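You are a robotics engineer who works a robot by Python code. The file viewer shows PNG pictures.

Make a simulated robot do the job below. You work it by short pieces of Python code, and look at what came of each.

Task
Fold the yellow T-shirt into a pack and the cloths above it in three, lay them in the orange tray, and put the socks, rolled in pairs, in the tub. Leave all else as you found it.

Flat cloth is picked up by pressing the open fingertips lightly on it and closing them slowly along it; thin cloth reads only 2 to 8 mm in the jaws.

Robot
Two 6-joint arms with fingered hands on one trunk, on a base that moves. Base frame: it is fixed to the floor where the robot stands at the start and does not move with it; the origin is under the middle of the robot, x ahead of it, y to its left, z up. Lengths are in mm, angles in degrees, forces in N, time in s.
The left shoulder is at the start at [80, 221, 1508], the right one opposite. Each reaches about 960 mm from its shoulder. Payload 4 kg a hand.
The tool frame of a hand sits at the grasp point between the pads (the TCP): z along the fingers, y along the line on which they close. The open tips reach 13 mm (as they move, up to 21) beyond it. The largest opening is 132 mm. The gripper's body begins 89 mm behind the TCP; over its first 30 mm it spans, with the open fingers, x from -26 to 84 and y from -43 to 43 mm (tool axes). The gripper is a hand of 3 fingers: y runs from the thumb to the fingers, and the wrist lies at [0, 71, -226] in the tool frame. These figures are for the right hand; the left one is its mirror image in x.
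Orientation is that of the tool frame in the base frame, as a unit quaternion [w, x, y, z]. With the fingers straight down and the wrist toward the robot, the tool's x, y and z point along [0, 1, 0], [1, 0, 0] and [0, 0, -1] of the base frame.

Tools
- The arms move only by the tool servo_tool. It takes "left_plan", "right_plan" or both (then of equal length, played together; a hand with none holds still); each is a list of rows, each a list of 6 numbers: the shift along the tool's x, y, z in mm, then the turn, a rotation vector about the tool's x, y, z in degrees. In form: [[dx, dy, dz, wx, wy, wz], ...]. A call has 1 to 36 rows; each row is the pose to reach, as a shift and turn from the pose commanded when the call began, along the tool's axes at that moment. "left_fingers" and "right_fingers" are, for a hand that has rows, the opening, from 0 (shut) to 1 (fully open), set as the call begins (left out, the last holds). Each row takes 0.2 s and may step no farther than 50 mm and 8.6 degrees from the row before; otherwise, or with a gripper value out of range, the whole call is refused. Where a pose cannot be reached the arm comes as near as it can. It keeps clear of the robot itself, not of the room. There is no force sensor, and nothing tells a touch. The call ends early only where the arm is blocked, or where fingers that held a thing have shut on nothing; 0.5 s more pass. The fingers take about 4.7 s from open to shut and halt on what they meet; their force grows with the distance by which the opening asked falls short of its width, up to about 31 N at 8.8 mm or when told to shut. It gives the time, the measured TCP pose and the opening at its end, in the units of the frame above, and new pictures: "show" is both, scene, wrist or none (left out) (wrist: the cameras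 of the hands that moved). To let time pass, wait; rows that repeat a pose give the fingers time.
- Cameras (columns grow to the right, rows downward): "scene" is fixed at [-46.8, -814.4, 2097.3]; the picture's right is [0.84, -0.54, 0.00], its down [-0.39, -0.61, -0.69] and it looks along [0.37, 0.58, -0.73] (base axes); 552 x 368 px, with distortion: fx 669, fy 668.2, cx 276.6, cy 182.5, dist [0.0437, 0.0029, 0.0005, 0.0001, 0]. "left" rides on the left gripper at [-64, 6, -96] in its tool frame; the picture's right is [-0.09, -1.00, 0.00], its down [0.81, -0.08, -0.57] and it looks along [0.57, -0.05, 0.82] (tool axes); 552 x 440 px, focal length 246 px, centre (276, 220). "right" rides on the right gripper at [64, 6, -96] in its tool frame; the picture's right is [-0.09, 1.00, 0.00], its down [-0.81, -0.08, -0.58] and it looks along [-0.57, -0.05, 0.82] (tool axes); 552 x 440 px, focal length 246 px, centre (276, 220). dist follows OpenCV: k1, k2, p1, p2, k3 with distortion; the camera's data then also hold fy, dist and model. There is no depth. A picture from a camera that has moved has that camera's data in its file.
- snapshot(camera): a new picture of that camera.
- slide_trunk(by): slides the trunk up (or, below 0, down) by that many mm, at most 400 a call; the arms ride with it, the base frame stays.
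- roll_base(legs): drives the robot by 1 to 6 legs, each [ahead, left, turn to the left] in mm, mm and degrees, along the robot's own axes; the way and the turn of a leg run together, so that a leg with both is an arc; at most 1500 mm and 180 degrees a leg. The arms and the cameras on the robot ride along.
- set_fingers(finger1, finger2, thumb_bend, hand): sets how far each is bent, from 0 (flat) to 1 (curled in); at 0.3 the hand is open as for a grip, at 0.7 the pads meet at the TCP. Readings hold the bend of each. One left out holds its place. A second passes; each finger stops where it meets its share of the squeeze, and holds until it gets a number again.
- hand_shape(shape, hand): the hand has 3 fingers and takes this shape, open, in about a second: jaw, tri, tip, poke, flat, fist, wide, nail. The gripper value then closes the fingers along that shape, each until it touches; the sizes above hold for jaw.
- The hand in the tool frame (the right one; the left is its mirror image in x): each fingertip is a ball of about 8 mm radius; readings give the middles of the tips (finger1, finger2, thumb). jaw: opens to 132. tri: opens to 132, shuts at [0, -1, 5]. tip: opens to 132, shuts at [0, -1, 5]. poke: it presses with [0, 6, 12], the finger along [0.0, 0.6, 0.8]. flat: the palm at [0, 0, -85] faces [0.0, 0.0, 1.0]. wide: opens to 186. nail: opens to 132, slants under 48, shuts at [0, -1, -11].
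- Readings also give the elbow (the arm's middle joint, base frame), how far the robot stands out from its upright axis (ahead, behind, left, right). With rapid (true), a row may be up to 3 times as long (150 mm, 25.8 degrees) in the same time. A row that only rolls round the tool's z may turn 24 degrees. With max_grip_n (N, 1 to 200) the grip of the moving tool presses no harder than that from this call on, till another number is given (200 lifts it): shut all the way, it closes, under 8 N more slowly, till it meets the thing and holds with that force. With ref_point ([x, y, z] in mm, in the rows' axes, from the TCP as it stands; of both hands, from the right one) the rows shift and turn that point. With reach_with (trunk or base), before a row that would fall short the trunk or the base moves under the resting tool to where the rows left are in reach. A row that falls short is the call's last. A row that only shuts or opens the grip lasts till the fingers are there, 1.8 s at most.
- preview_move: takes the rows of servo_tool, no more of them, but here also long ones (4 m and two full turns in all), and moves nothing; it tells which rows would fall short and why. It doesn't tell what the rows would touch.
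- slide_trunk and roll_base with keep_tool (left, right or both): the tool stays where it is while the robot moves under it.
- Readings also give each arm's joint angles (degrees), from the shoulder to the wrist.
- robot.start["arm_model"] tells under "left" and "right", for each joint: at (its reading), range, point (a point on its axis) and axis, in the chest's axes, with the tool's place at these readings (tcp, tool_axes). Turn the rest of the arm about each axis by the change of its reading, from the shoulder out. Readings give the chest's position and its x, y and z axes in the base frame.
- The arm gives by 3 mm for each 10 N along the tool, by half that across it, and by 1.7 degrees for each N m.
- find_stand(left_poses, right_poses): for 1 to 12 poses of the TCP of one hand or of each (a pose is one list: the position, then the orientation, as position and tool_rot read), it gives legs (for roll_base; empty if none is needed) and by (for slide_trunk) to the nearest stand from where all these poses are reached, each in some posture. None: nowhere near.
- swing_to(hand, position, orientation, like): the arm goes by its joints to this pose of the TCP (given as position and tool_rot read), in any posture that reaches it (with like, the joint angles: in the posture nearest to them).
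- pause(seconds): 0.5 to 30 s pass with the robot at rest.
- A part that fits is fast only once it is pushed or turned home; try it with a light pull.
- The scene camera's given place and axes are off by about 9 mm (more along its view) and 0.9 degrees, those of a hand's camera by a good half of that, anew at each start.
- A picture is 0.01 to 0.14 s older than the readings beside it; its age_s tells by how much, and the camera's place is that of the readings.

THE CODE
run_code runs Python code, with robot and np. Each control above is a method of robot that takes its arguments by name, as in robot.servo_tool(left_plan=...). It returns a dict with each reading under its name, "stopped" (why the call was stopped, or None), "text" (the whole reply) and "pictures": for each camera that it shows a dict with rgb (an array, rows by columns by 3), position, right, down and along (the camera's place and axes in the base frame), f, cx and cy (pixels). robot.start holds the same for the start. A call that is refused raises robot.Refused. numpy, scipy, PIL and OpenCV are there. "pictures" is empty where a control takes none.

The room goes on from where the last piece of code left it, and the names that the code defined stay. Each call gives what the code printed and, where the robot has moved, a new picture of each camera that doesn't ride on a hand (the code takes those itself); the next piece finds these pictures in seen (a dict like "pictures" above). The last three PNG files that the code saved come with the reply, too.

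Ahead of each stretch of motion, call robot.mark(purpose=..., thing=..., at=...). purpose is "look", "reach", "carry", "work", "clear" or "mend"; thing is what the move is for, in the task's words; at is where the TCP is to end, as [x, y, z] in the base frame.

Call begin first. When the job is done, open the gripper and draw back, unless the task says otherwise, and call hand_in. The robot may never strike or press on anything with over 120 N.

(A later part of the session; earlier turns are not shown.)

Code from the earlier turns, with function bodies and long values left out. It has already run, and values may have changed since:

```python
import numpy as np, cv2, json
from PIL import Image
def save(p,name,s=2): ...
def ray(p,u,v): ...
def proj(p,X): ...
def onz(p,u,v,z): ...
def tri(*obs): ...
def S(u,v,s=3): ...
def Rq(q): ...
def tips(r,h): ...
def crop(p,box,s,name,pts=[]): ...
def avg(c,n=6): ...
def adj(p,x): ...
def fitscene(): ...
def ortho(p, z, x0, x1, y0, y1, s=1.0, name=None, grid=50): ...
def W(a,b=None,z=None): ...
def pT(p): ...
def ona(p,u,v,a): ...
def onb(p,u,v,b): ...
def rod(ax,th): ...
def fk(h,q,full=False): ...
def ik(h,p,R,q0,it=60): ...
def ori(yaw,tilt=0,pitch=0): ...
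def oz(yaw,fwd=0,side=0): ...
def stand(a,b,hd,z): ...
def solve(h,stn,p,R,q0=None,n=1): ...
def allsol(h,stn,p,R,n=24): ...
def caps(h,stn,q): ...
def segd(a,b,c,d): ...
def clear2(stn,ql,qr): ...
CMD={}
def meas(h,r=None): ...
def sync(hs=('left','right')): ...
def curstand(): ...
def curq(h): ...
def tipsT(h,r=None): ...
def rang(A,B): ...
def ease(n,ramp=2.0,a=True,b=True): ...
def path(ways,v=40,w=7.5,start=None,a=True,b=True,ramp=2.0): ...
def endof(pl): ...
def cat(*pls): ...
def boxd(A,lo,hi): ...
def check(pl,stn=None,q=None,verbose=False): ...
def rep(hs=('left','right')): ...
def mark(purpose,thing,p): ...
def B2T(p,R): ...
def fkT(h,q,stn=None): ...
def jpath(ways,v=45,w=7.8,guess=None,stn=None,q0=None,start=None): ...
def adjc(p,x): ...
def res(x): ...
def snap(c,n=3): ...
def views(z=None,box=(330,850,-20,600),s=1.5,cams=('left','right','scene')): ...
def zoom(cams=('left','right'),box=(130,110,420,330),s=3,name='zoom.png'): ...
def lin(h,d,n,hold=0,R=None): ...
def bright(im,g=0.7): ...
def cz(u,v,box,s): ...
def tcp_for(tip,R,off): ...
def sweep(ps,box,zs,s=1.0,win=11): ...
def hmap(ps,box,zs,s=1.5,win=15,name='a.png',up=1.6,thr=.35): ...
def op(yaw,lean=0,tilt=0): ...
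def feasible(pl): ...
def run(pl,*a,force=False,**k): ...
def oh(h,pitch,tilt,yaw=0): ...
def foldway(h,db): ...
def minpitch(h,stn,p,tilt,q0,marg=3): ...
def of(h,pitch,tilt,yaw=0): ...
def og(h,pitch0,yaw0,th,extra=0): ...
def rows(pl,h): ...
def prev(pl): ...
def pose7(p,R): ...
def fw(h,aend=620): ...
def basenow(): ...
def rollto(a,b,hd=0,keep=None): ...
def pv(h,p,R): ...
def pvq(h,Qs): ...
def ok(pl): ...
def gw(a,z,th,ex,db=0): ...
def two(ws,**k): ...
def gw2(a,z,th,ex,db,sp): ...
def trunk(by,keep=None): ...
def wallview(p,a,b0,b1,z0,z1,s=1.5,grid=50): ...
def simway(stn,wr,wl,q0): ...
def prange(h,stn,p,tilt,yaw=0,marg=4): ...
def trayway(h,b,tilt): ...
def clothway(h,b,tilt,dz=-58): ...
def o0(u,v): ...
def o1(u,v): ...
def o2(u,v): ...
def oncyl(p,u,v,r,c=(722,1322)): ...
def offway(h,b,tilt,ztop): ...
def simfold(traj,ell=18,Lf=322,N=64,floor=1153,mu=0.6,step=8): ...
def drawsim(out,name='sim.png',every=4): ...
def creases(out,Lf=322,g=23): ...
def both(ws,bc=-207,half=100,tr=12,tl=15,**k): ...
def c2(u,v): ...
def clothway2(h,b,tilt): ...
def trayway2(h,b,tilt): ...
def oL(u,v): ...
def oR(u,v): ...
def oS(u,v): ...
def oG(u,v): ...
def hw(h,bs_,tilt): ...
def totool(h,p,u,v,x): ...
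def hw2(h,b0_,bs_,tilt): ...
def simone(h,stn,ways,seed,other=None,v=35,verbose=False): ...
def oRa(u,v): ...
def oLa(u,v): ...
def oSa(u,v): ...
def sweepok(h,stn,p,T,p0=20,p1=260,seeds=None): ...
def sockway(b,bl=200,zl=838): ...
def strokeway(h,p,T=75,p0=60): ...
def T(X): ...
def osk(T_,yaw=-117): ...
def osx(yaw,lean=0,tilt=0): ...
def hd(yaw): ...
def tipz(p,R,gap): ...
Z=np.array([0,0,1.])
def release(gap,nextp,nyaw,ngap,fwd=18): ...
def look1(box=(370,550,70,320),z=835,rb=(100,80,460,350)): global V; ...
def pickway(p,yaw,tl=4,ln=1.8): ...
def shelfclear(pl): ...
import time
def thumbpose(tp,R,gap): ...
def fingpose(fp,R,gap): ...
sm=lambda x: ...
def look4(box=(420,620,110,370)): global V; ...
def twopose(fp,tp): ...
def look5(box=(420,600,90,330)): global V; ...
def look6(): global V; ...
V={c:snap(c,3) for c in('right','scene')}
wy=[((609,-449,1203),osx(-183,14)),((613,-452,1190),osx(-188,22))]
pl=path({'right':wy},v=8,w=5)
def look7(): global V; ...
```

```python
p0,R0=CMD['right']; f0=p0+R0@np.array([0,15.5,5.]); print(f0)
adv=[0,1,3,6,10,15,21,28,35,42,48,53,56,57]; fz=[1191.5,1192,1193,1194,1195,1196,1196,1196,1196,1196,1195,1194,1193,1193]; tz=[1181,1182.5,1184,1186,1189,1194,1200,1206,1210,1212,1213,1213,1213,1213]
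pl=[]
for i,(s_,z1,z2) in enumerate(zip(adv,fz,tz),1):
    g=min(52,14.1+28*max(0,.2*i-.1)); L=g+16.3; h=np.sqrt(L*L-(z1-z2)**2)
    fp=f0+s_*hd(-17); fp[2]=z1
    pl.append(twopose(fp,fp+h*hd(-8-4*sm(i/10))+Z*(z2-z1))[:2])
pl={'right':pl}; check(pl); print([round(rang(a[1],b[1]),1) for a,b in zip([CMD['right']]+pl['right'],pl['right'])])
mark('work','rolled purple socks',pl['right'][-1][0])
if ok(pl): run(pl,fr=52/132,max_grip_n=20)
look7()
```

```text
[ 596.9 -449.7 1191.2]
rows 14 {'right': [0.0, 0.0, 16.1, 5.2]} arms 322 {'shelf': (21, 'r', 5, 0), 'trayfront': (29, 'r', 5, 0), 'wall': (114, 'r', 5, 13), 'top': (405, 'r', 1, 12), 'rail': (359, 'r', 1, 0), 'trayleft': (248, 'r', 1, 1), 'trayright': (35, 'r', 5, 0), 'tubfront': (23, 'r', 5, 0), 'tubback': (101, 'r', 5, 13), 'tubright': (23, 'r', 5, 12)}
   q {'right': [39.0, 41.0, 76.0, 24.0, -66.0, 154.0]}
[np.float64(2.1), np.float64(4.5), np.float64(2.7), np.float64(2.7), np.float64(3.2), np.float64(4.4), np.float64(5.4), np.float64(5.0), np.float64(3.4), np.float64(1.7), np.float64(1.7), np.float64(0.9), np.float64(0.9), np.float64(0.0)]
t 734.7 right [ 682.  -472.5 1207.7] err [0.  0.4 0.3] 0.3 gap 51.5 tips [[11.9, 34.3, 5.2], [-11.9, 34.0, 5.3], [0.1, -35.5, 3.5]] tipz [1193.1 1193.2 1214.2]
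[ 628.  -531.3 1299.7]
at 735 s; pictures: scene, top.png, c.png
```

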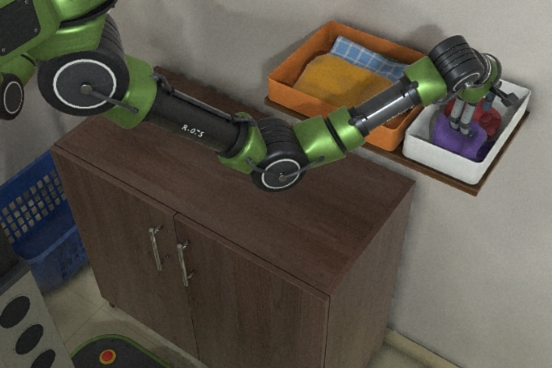

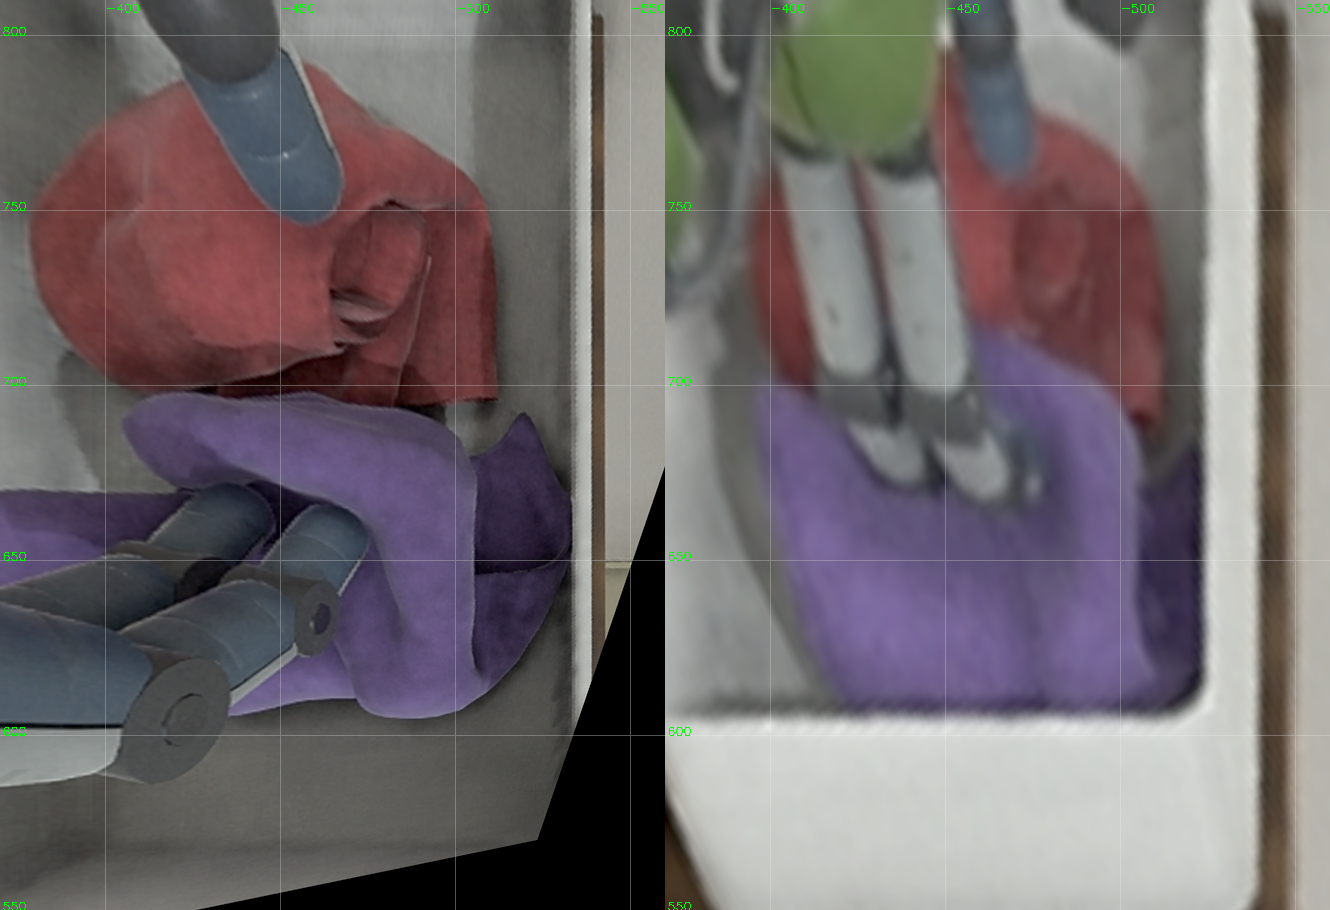

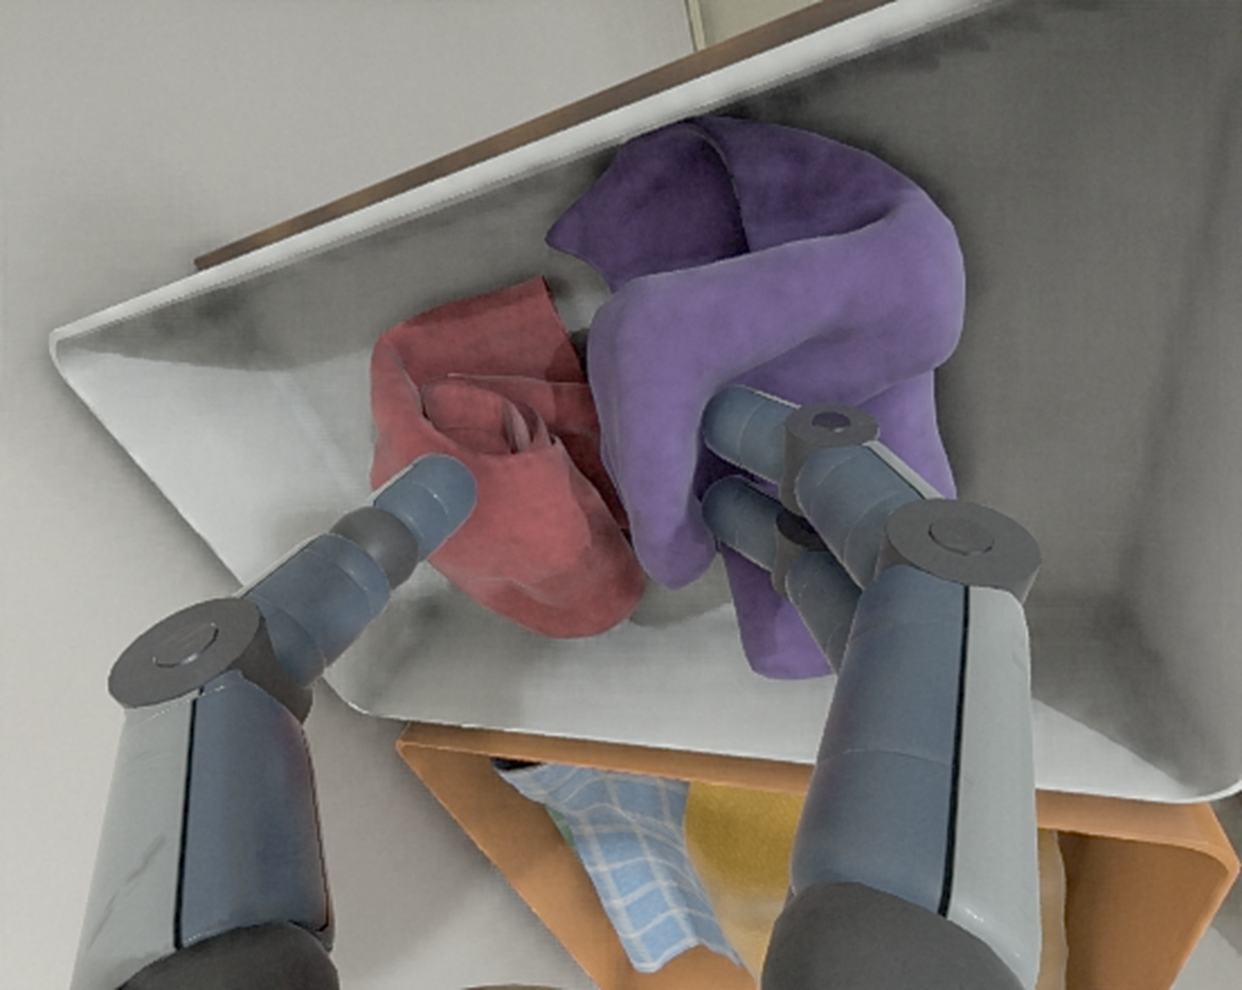

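```python
p0,R0=CMD['right']
wy=[(p0+[0,0,16],R0),((678,-452,1275),osx(-183,-12))]
pl=path({'right':wy},v=[8,18],w=5); check(pl)
mark('clear','rolled purple socks',wy[-1][0])
if ok(pl): run(pl)
time.sleep(1)
look7()
Image.fromarray(bright(crop(V['scene'],(390,40,550,200),6,'s.png'),.8)).save('s.png')
```

```text
rows 7 {'right': [0.0, 0.0, 17.3, 4.2]} arms 322 {'shelf': (41, 'r', 5, 0), 'trayfront': (84, 'r', 5, 0), 'wall': (114, 'r', 5, 3), 'top': (406, 'r', 1, 0), 'rail': (381, 'r', 1, 6), 'trayleft': (251, 'r', 1, 0), 'trayright': (55, 'r', 5, 0), 'tubfront': (79, 'r', 5, 0), 'tubback': (102, 'r', 5, 0), 'tubright': (24, 'r', 5, 0)}
   q {'right': [38.0, 47.0, 78.0, 28.0, -80.0, 151.0]}
t 736.9 right [ 678.3 -451.6 1274.8] err [ 0.3  0.4 -0.2] 0.3 gap 51.5 tips [[11.9, 34.3, 5.2], [-11.9, 34.0, 5.3], [0.1, -35.5, 3.5]] tipz [1262.6 1262.6 1278.7]
[ 640.7 -518.9 1370.2]
at 737 s; pictures: scene, top.png, c.png, s.png
```

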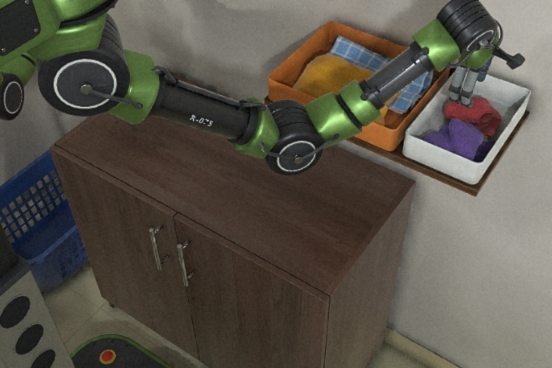

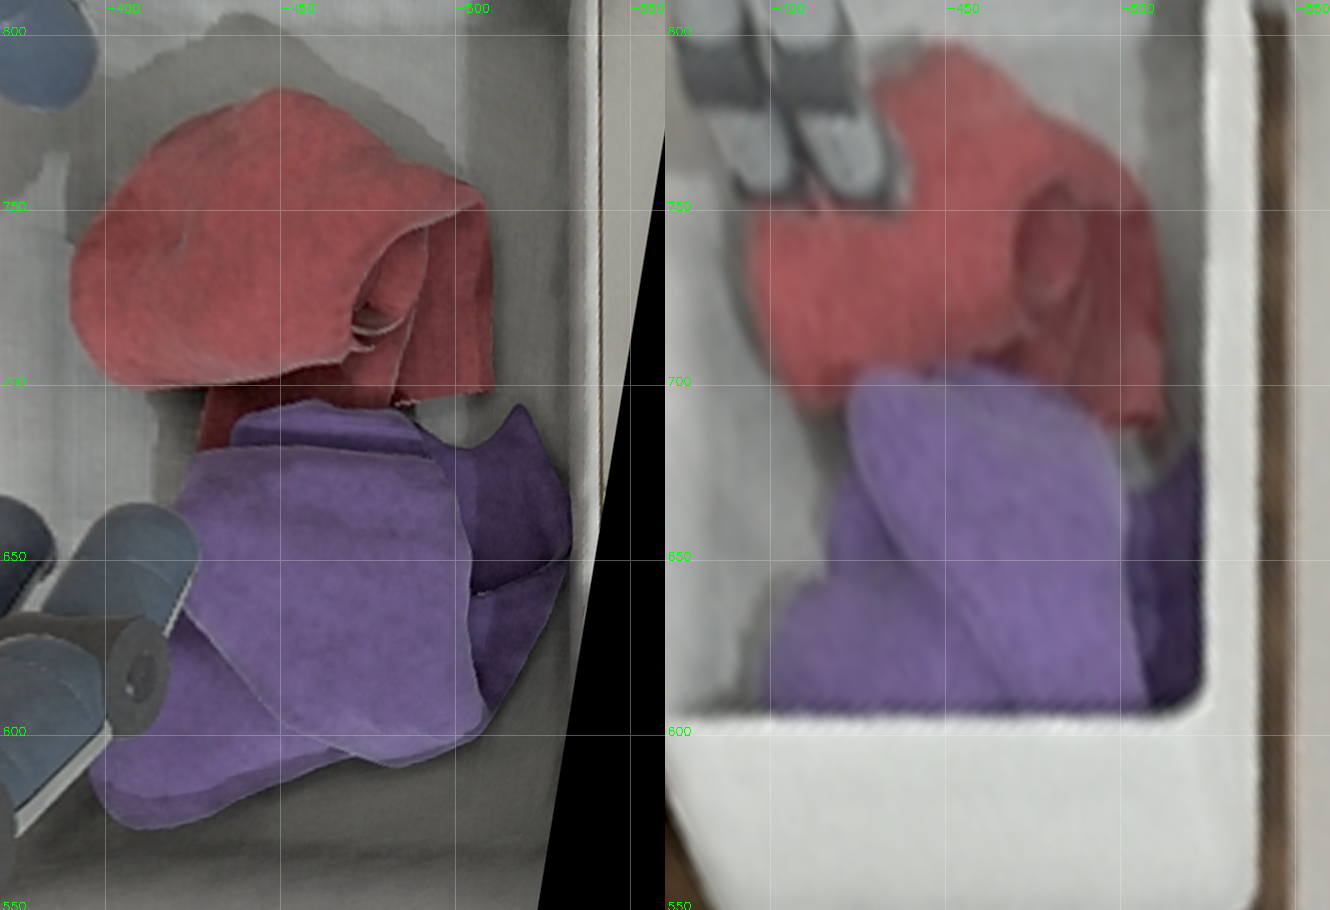

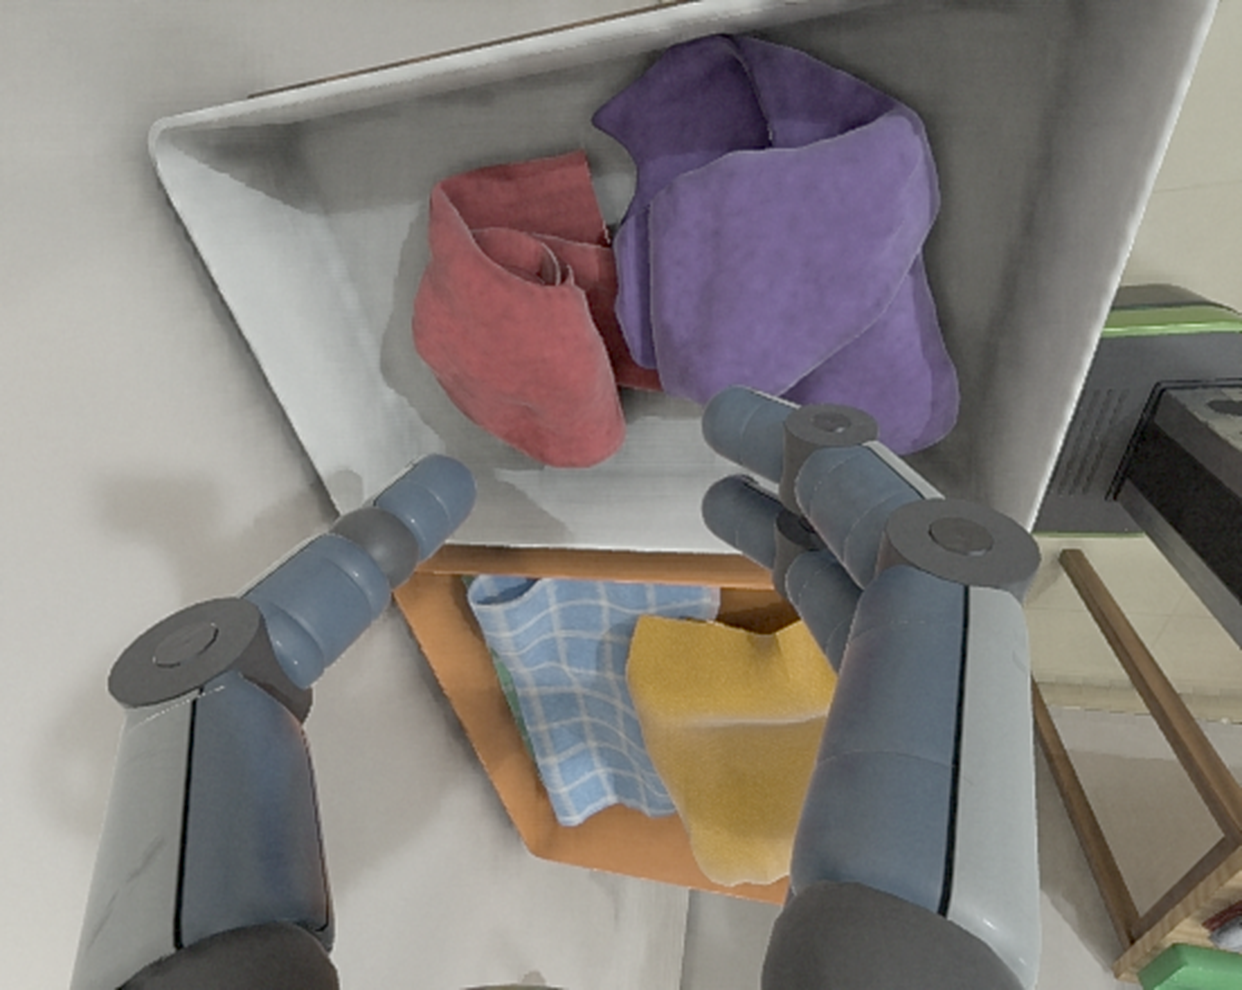

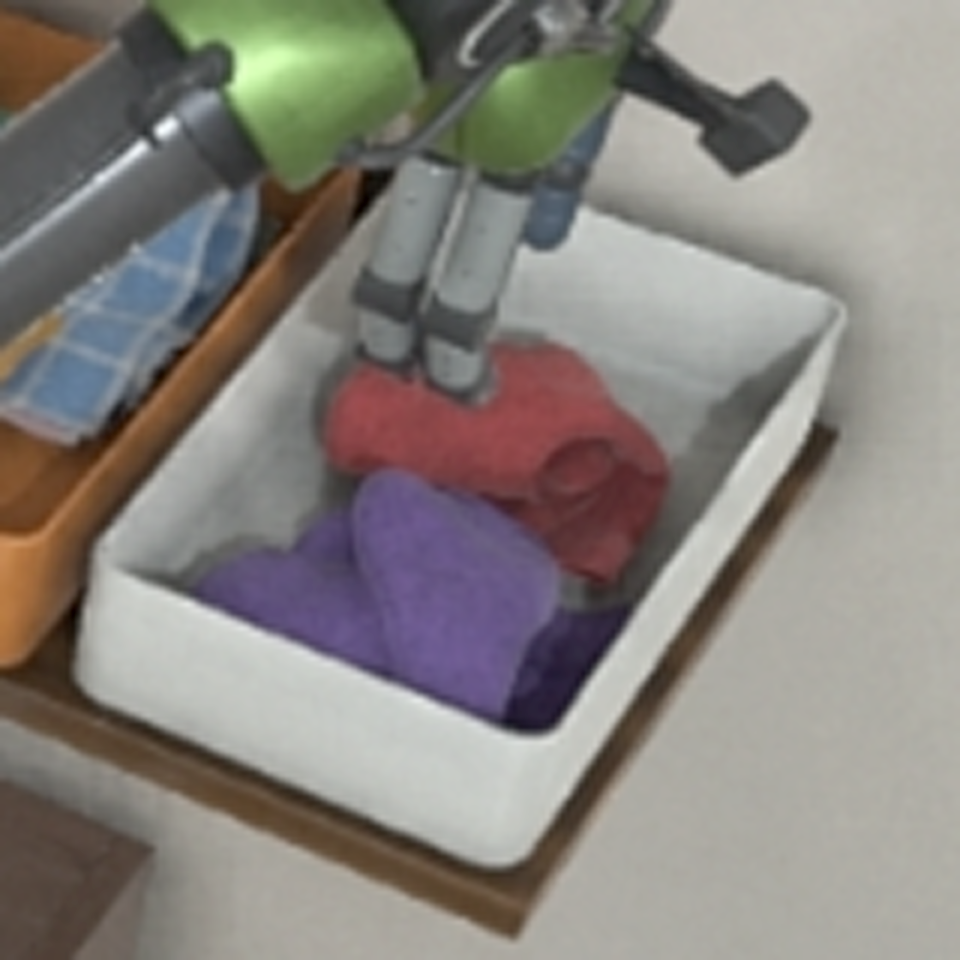

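```python
V={c:snap(c,4) for c in('right','scene')}
A_=crop(V['right'],(250,0,440,220),4.5,'c.png'); B_=crop(V['scene'],(415,100,505,170),10,'s.png')
Image.fromarray(bright(A_,.6)).save('c.png'); Image.fromarray(bright(B_,.6)).save('s.png')
for s_,r_ in [((482.5,136),(291,88)),((453,118.5),(297,173)),((475,150),(403,50)),((422,138),(405,199))]:
    print(s_,r_,tri((V['scene'],*s_),(V['right'],*r_)))
```

```text
(482.5, 136) (291, 88) (array([ 675.9, -496.6, 1173.6]), [1.4, 1.4])
(453, 118.5) (297, 173) (array([ 675.1, -433.5, 1187.7]), [1.7, 1.7])
(475, 150) (403, 50) (array([ 607.7, -508. , 1194.2]), [1.2, 1.2])
(422, 138) (405, 199) (array([ 590.8, -406.2, 1184.9]), [1.7, 1.7])
at 737 s; pictures: c.png, s.png
```

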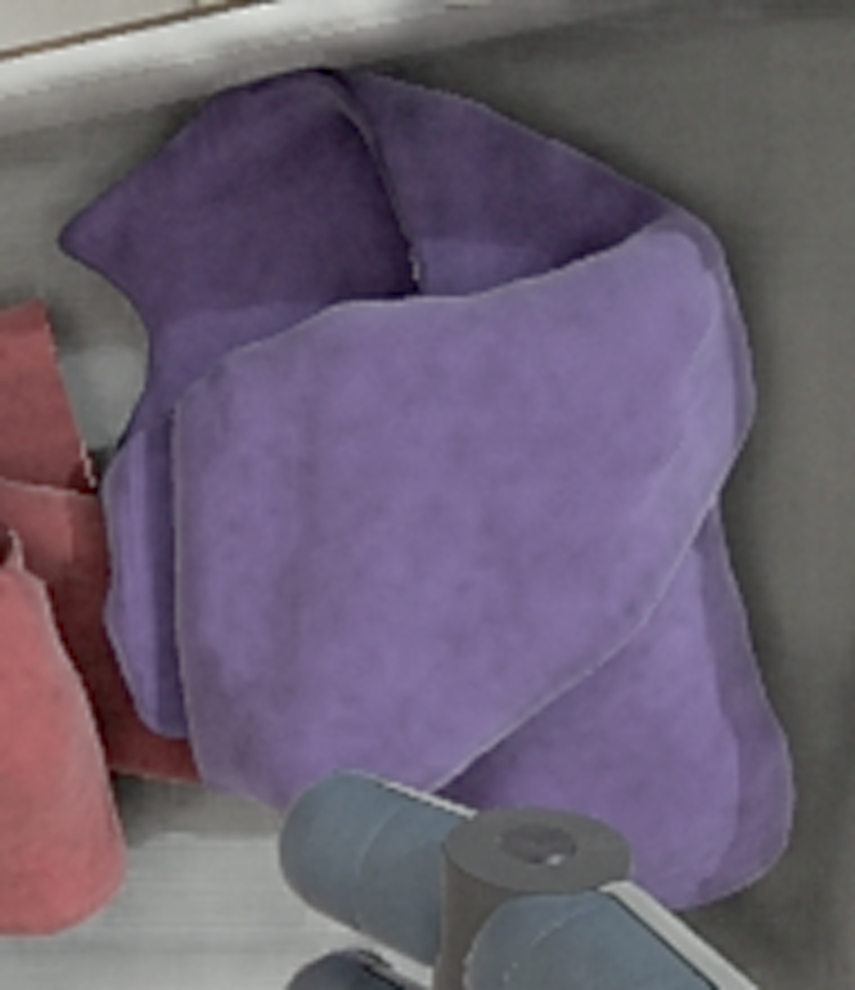

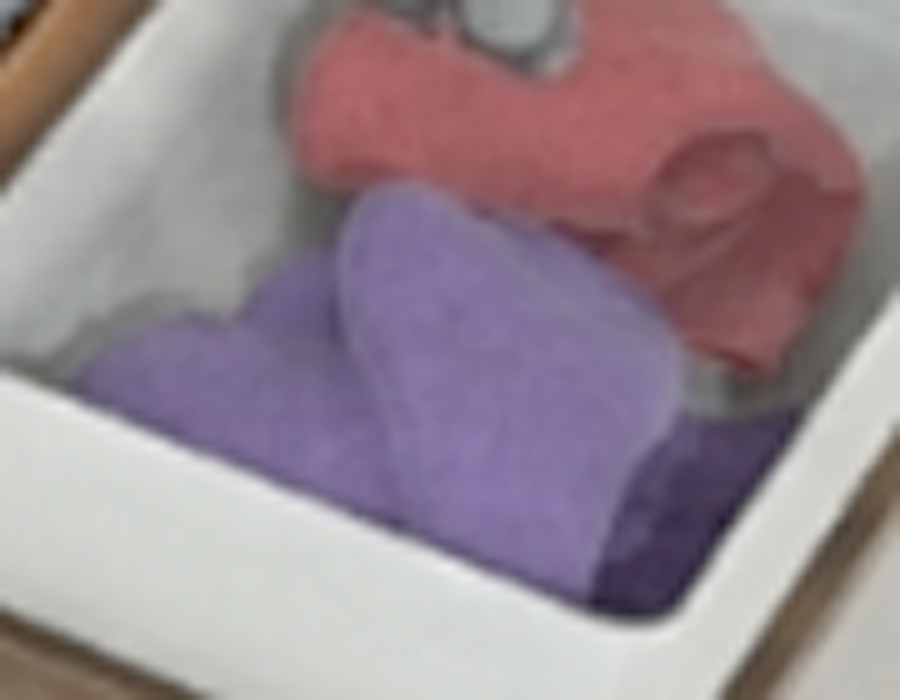

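```python
fA=np.array([627,-461,1186.]); tA=np.array([686,-461,1186.5]); pA,RA,gA=twopose(fA,tA); print(pA,gA)
pl=path({'right':[(pA+[2,1,26],osx(-180,-2)),(pA,RA)]},v=[18,9],w=5); check(pl)
mark('mend','purple socks',pA)
if ok(pl): run(pl,fr=gA/132)
look7()
```

```text
[ 656.4 -461.  1190.9] 42.70211860602973
rows 8 {'right': [0.0, 0.0, 21.6, 2.6]} arms 322 {'shelf': (23, 'r', 5, 7), 'trayfront': (64, 'r', 5, 7), 'wall': (119, 'r', 5, 0), 'top': (435, 'r', 1, 0), 'rail': (378, 'r', 1, 6), 'trayleft': (254, 'r', 1, 7), 'trayright': (43, 'r', 5, 7), 'tubfront': (58, 'r', 5, 7), 'tubback': (120, 'r', 5, 5), 'tubright': (32, 'r', 5, 6)}
   q {'right': [38.0, 47.0, 66.0, 23.0, -81.0, 145.0]}
t 739.2 right [ 656.3 -460.6 1190.8] err [-0.1  0.4 -0.1] 0.3 gap 42.6 tips [[11.6, 29.4, 4.8], [-11.9, 29.6, 4.9], [-0.3, -30.5, 4.2]] tipz [1186.  1186.  1186.6]
[ 642.7 -529.4 1290.8]
at 739 s; pictures: scene, top.png, c.png
```

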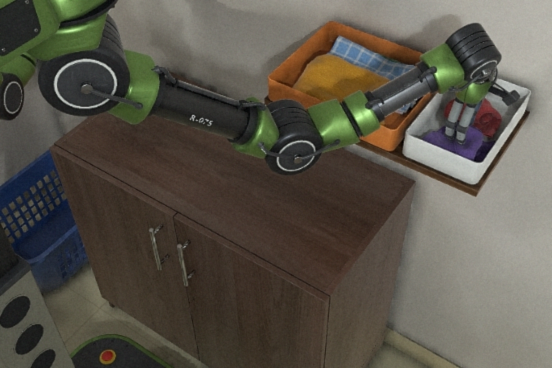

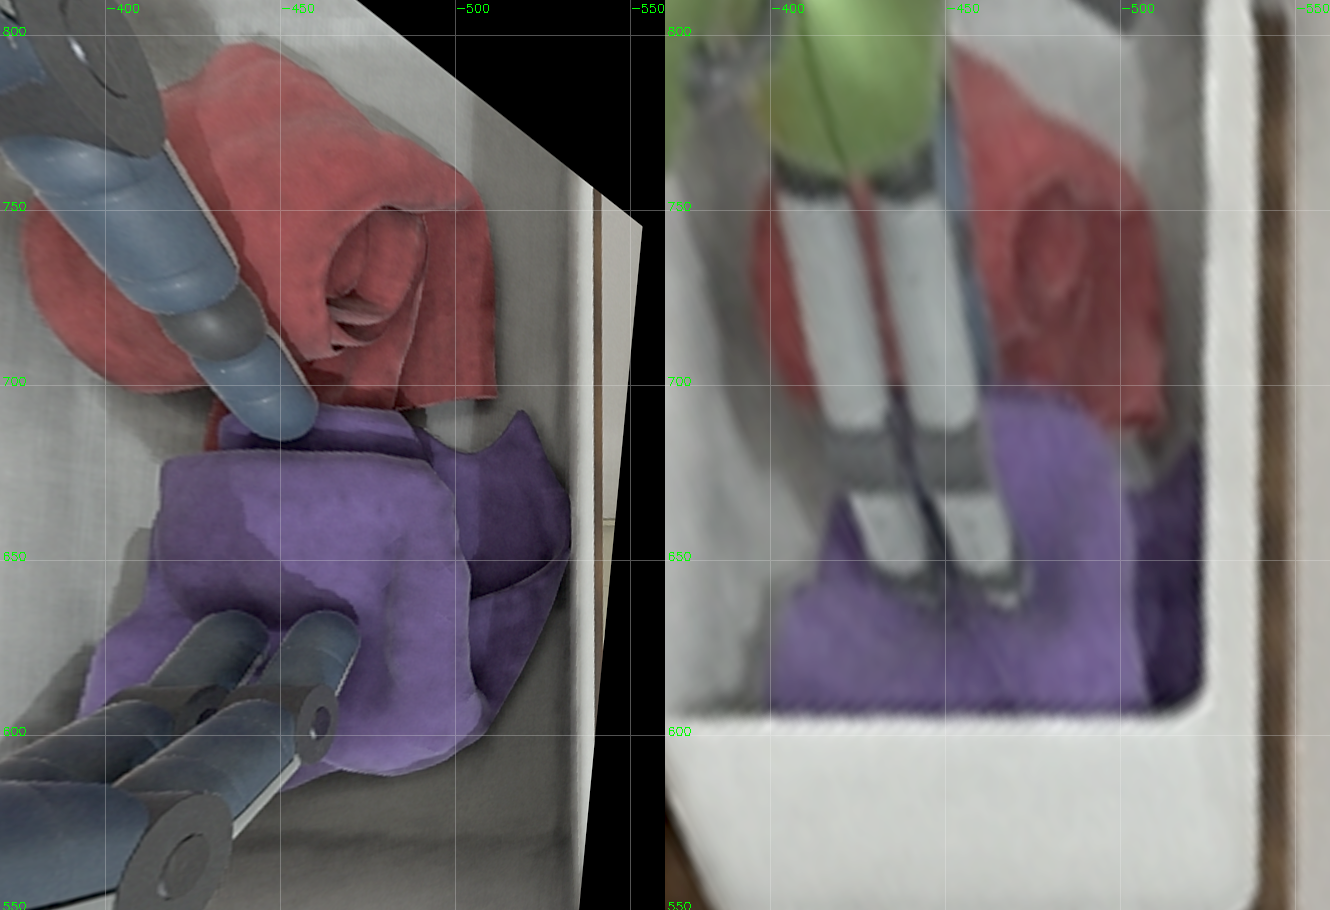

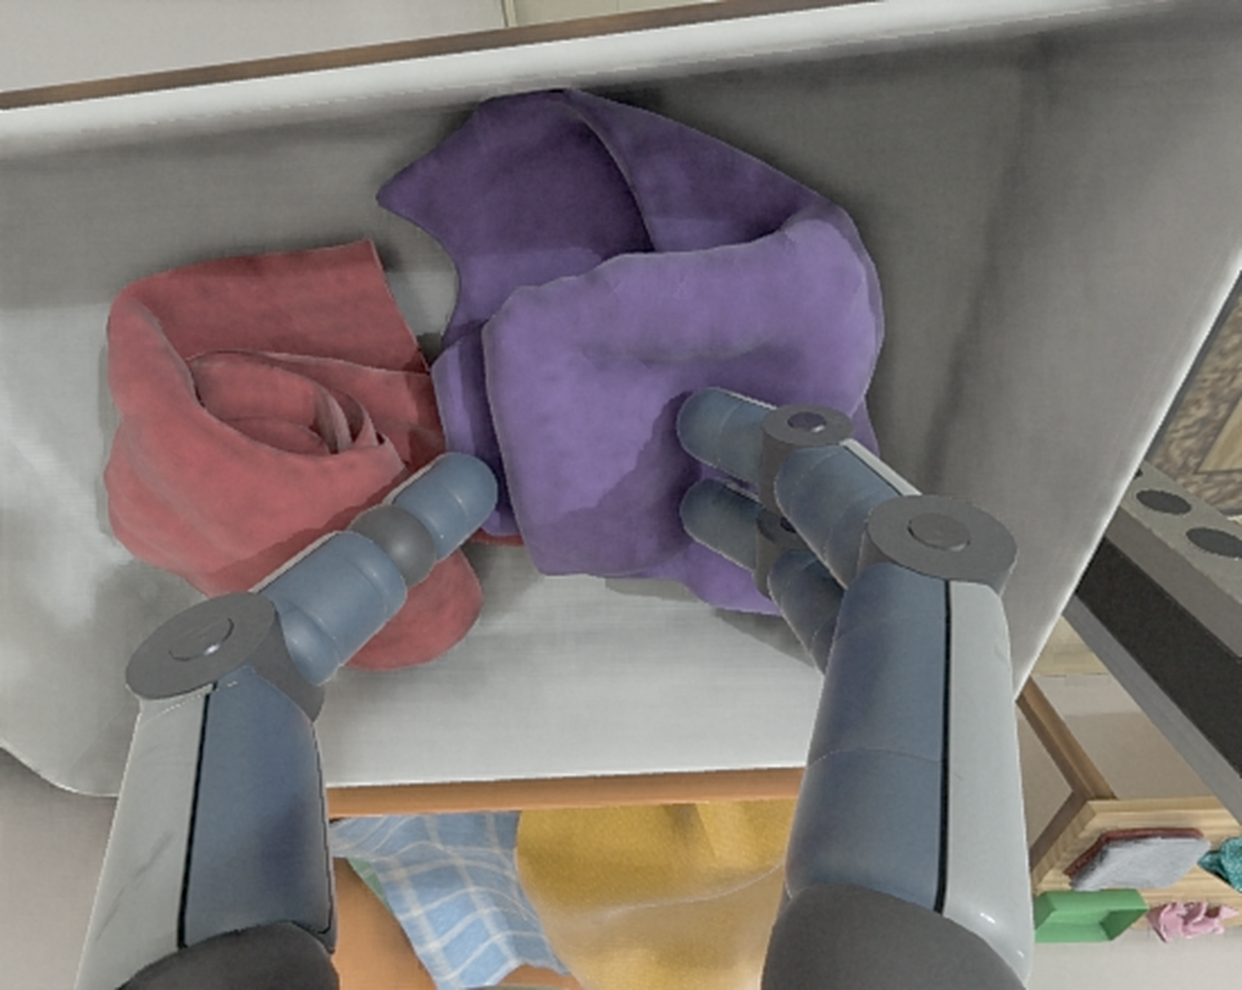

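```python
n=9; pl2=[]
for i in range(1,n+1):
    g=max(2,42.7-28*max(0,.2*i-.1)); u=(42.7-g)/40.7
    fp=fA+np.array([6*u,0,-6*sm(u*1.5)]); tz=1186.5-8*sm(u*1.6); L=g+16.3; h=np.sqrt(L*L-(fp[2]-tz)**2)
    pl2.append(twopose(fp,fp+np.array([h,0,tz-fp[2]]))[:2])
pl2={'right':pl2}; print(tipz(*pl2['right'][-1],2))
if ok(pl2): run(pl2,fr=0,max_grip_n=25)
look7()
Image.fromarray(bright(crop(V['scene'],(415,90,505,170),10,'s.png'),.6)).save('s.png')
```

```text
[[ 633.  -473.  1180. ]
 [ 633.  -449.  1180. ]
 [ 651.5 -461.  1178.7]]
t 741.8 right [ 642.9 -460.6 1183.9] err [0.3 0.4 0.1] 0.2 gap 0.0 tips [[12.0, 4.7, 6.9], [-11.8, 5.6, 6.7], [0.1, -12.4, 5.2]] tipz [1177.7 1178.  1177.2]
[ 642.3 -529.3 1285.2]
at 742 s; pictures: scene, top.png, c.png, s.png
```

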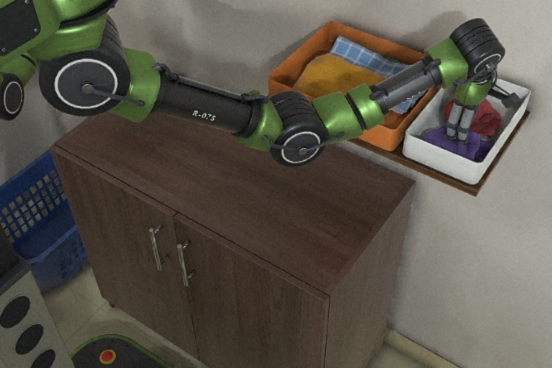

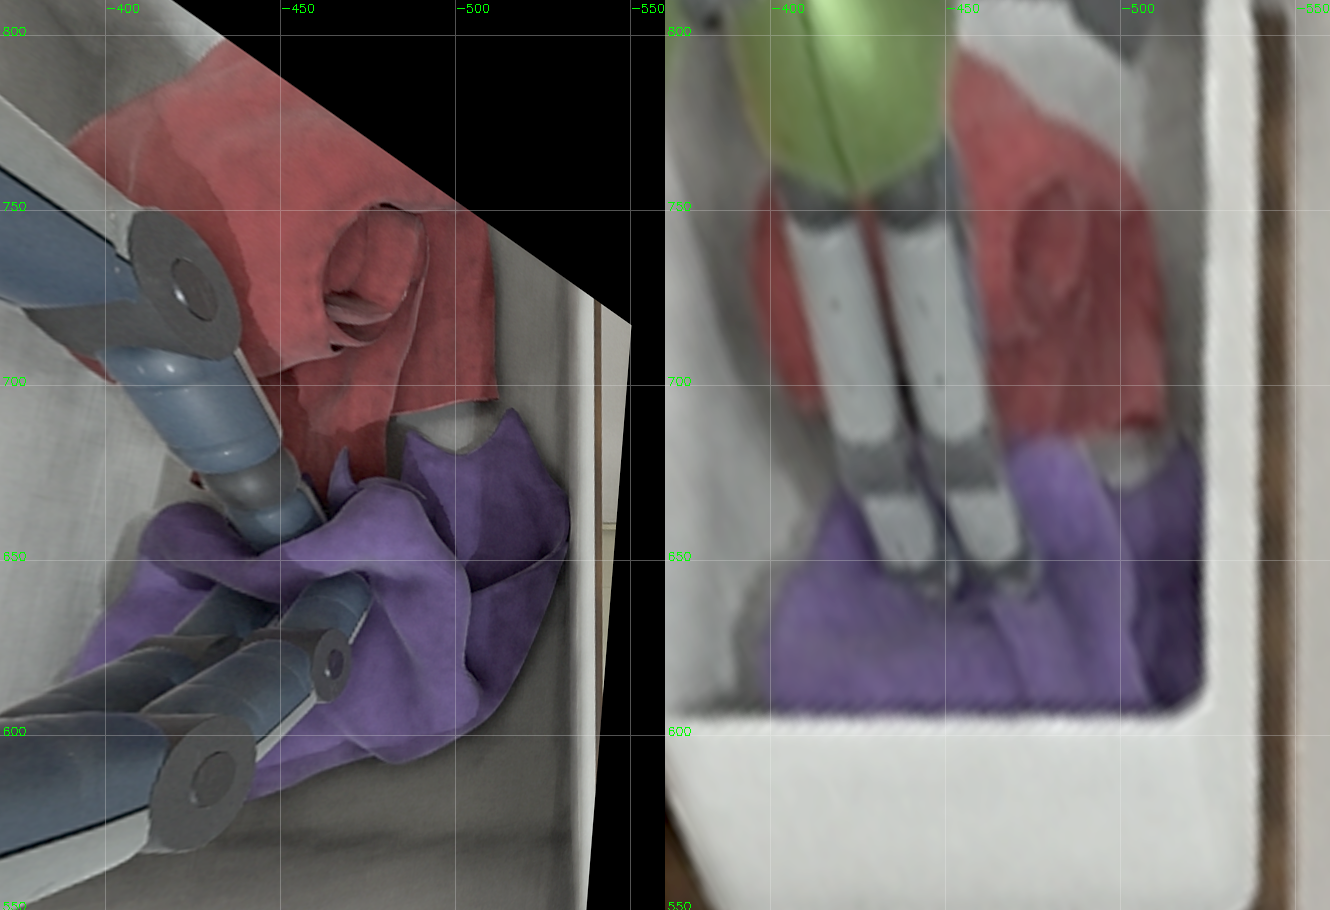

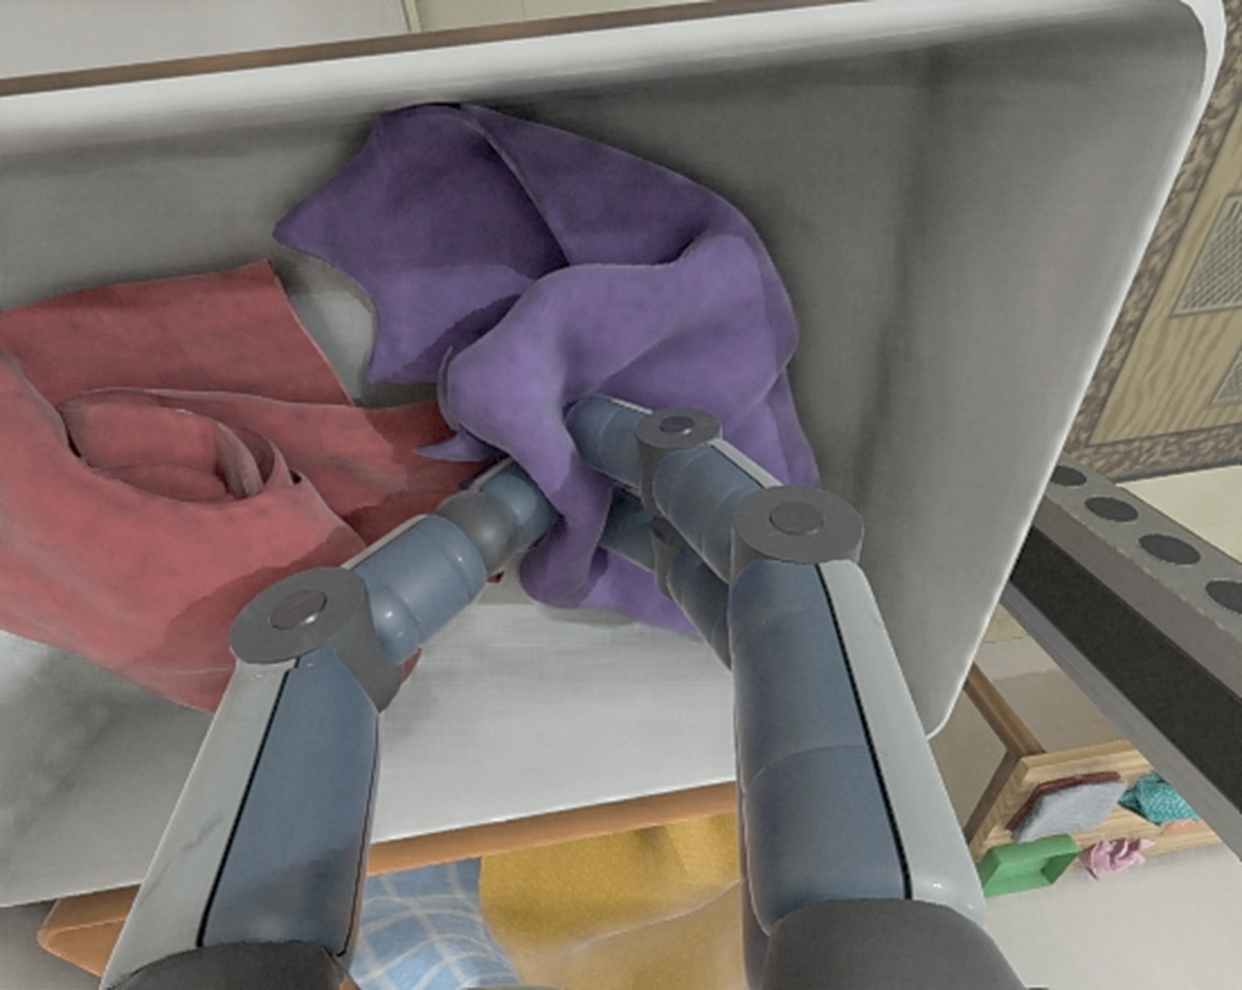

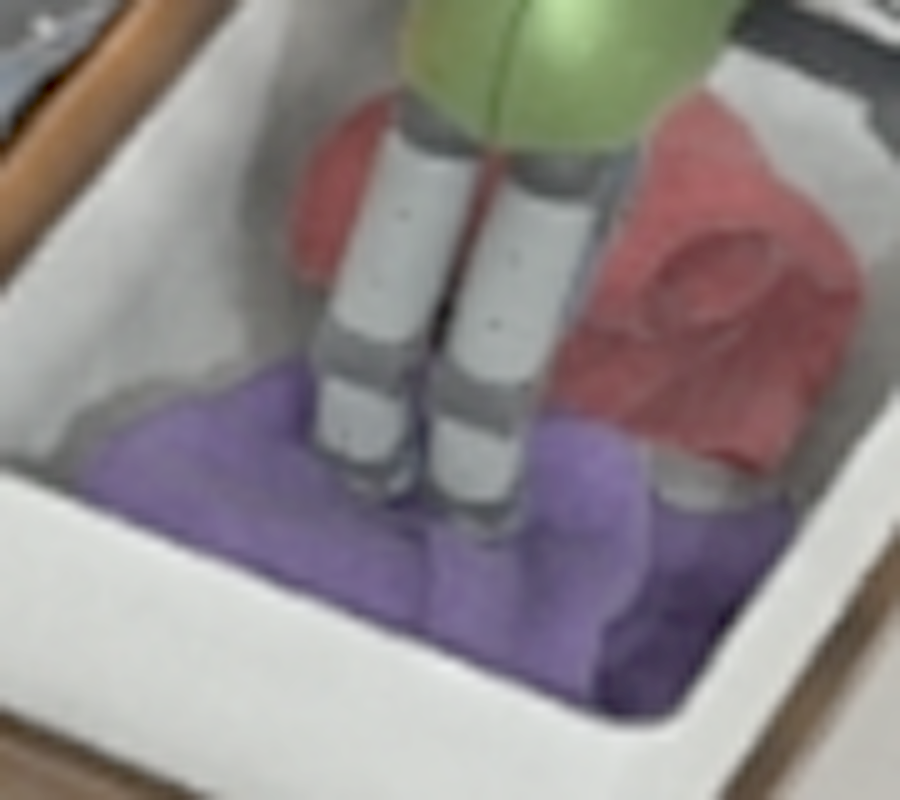

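```python
wy=[((640,-459,1225),osx(-179,-3)),((635,-452,1290),osx(-177,-10))]
pl=path({'right':wy},v=[12,18],w=5); check(pl)
mark('mend','purple socks',(500,300,1080))
if ok(pl): run(pl)
look6()
```

```text
rows 9 {'right': [0.0, 0.0, 24.5, 3.6]} arms 322 {'shelf': (19, 'r', 5, 0), 'trayfront': (51, 'r', 5, 2), 'wall': (127, 'r', 4, 0), 'top': (426, 'r', 1, 5), 'rail': (375, 'r', 1, 0), 'trayleft': (253, 'r', 1, 0), 'trayright': (43, 'r', 5, 1), 'tubfront': (45, 'r', 5, 2), 'tubback': (131, 'r', 5, 0), 'tubright': (32, 'r', 5, 0)}
   q {'right': [41.0, 46.0, 84.0, 32.0, -90.0, 147.0]}
t 744.9 right [ 635.  -451.7 1289.2] err [-0.   0.3 -0.8] 0.4 gap 0.0 tips [[12.0, 4.1, 5.7], [-12.0, 4.8, 5.1], [-0.5, -11.0, 4.8]] tipz [1282.8 1283.4 1286.4]
at 745 s; pictures: scene, c.png, s.png
```

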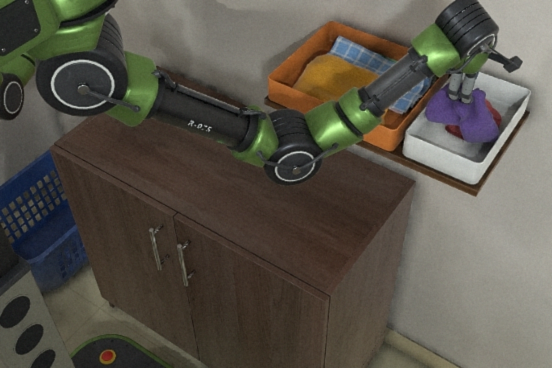

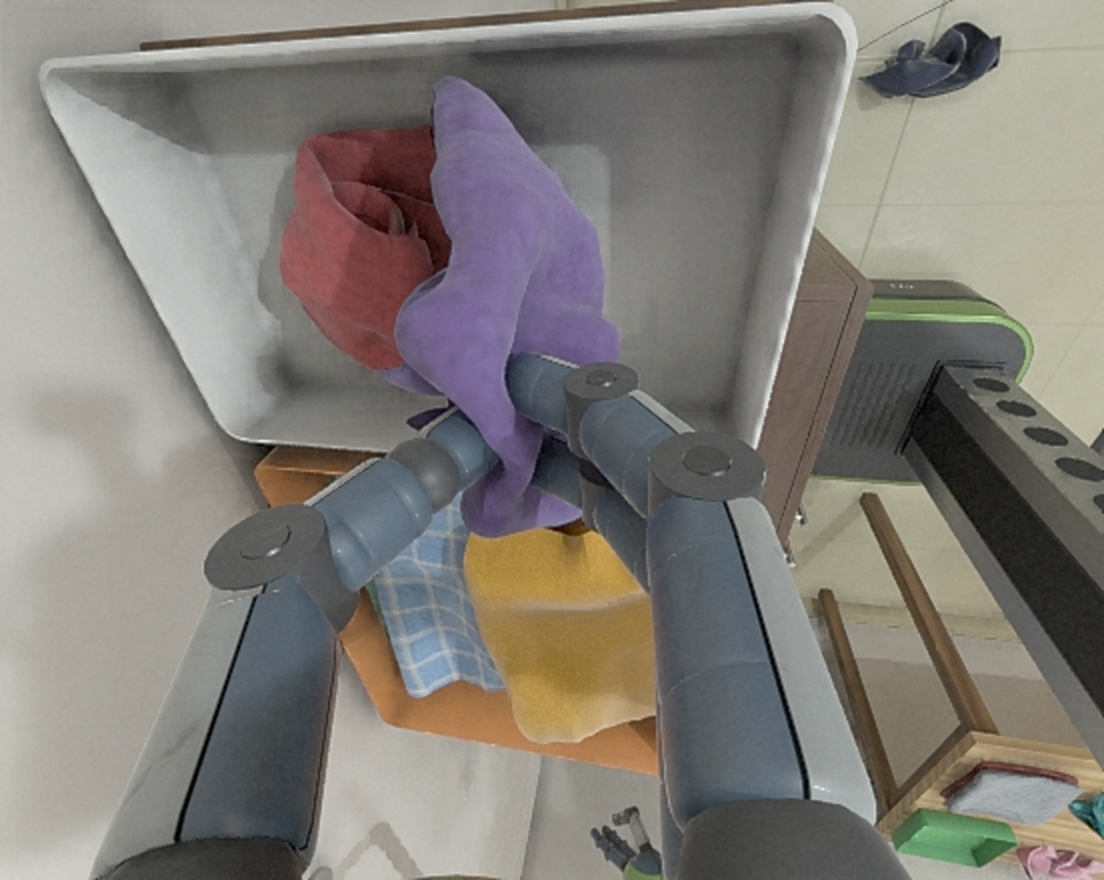

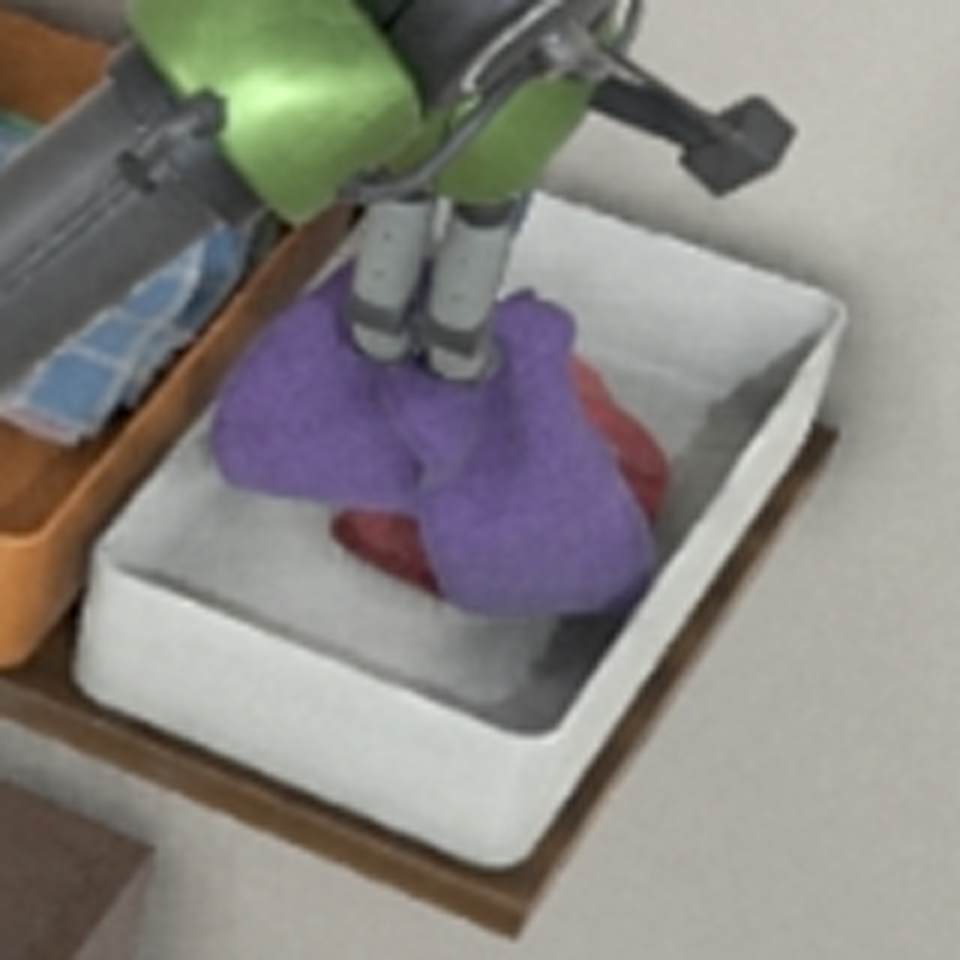

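```python
Image.fromarray(bright(crop(V['right'],(415,0,515,65),10,'s.png'),.6)).save('s.png')
print(onz(V['right'],432,40,0).round(),onz(V['right'],500,20,0).round())
wy=[((615,-448,1342),oz(-174,14)),((520,-400,1350),oz(-165,18)),((497,-240,1325),oz(-145,24)),((500,-50,1235),oz(-120,22)),((502,100,1110),oz(-100,12)),((503,170,1030),osx(-92,6,5))]
pl=path({'right':wy},v=[22,36,42,42,40,30],w=7); check(pl)
mark('mend','purple socks',wy[-1][0])
if ok(pl): run(pl)
time.sleep(2)
V={c:snap(c,2) for c in('right','scene','left')}
Image.fromarray(bright(np.hstack([crop(V['right'],(130,60,400,330),3.5,'c.png'),crop(V['scene'],(140,60,275,195),7,'t.png')]),.6)).save('c.png')
```

```text
[ 188. -501.    0.] [ -42. -555.    0.]
rows 25 {'right': [0.0, 0.0, 5.1, 8.6]} arms 209 {'shelf': (60, 'r', 5, 16), 'trayfront': (31, 'r', 5, 15), 'wall': (159, 'r', 5, 0), 'top': (279, 'r', 4, 24), 'rail': (157, 'r', 6, 18), 'trayleft': (37, 'r', 5, 15), 'trayright': (93, 'r', 5, 0), 'tubfront': (93, 'r', 5, 0), 'tubback': (176, 'r', 5, 0), 'tubright': (97, 'r', 5, 0)}
   q {'right': [-27.0, 10.0, 100.0, 27.0, -88.0, 121.0]}
t 751.3 right [ 503.   171.9 1031.2] err [0.  1.9 1.2] 0.2 gap 0.0 tips [[12.0, 4.1, 5.7], [-12.0, 4.8, 5.1], [0.3, -10.8, 4.3]] tipz [1027.  1025.6 1025.8]
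at 751 s; pictures: scene, s.png, t.png, c.png
```

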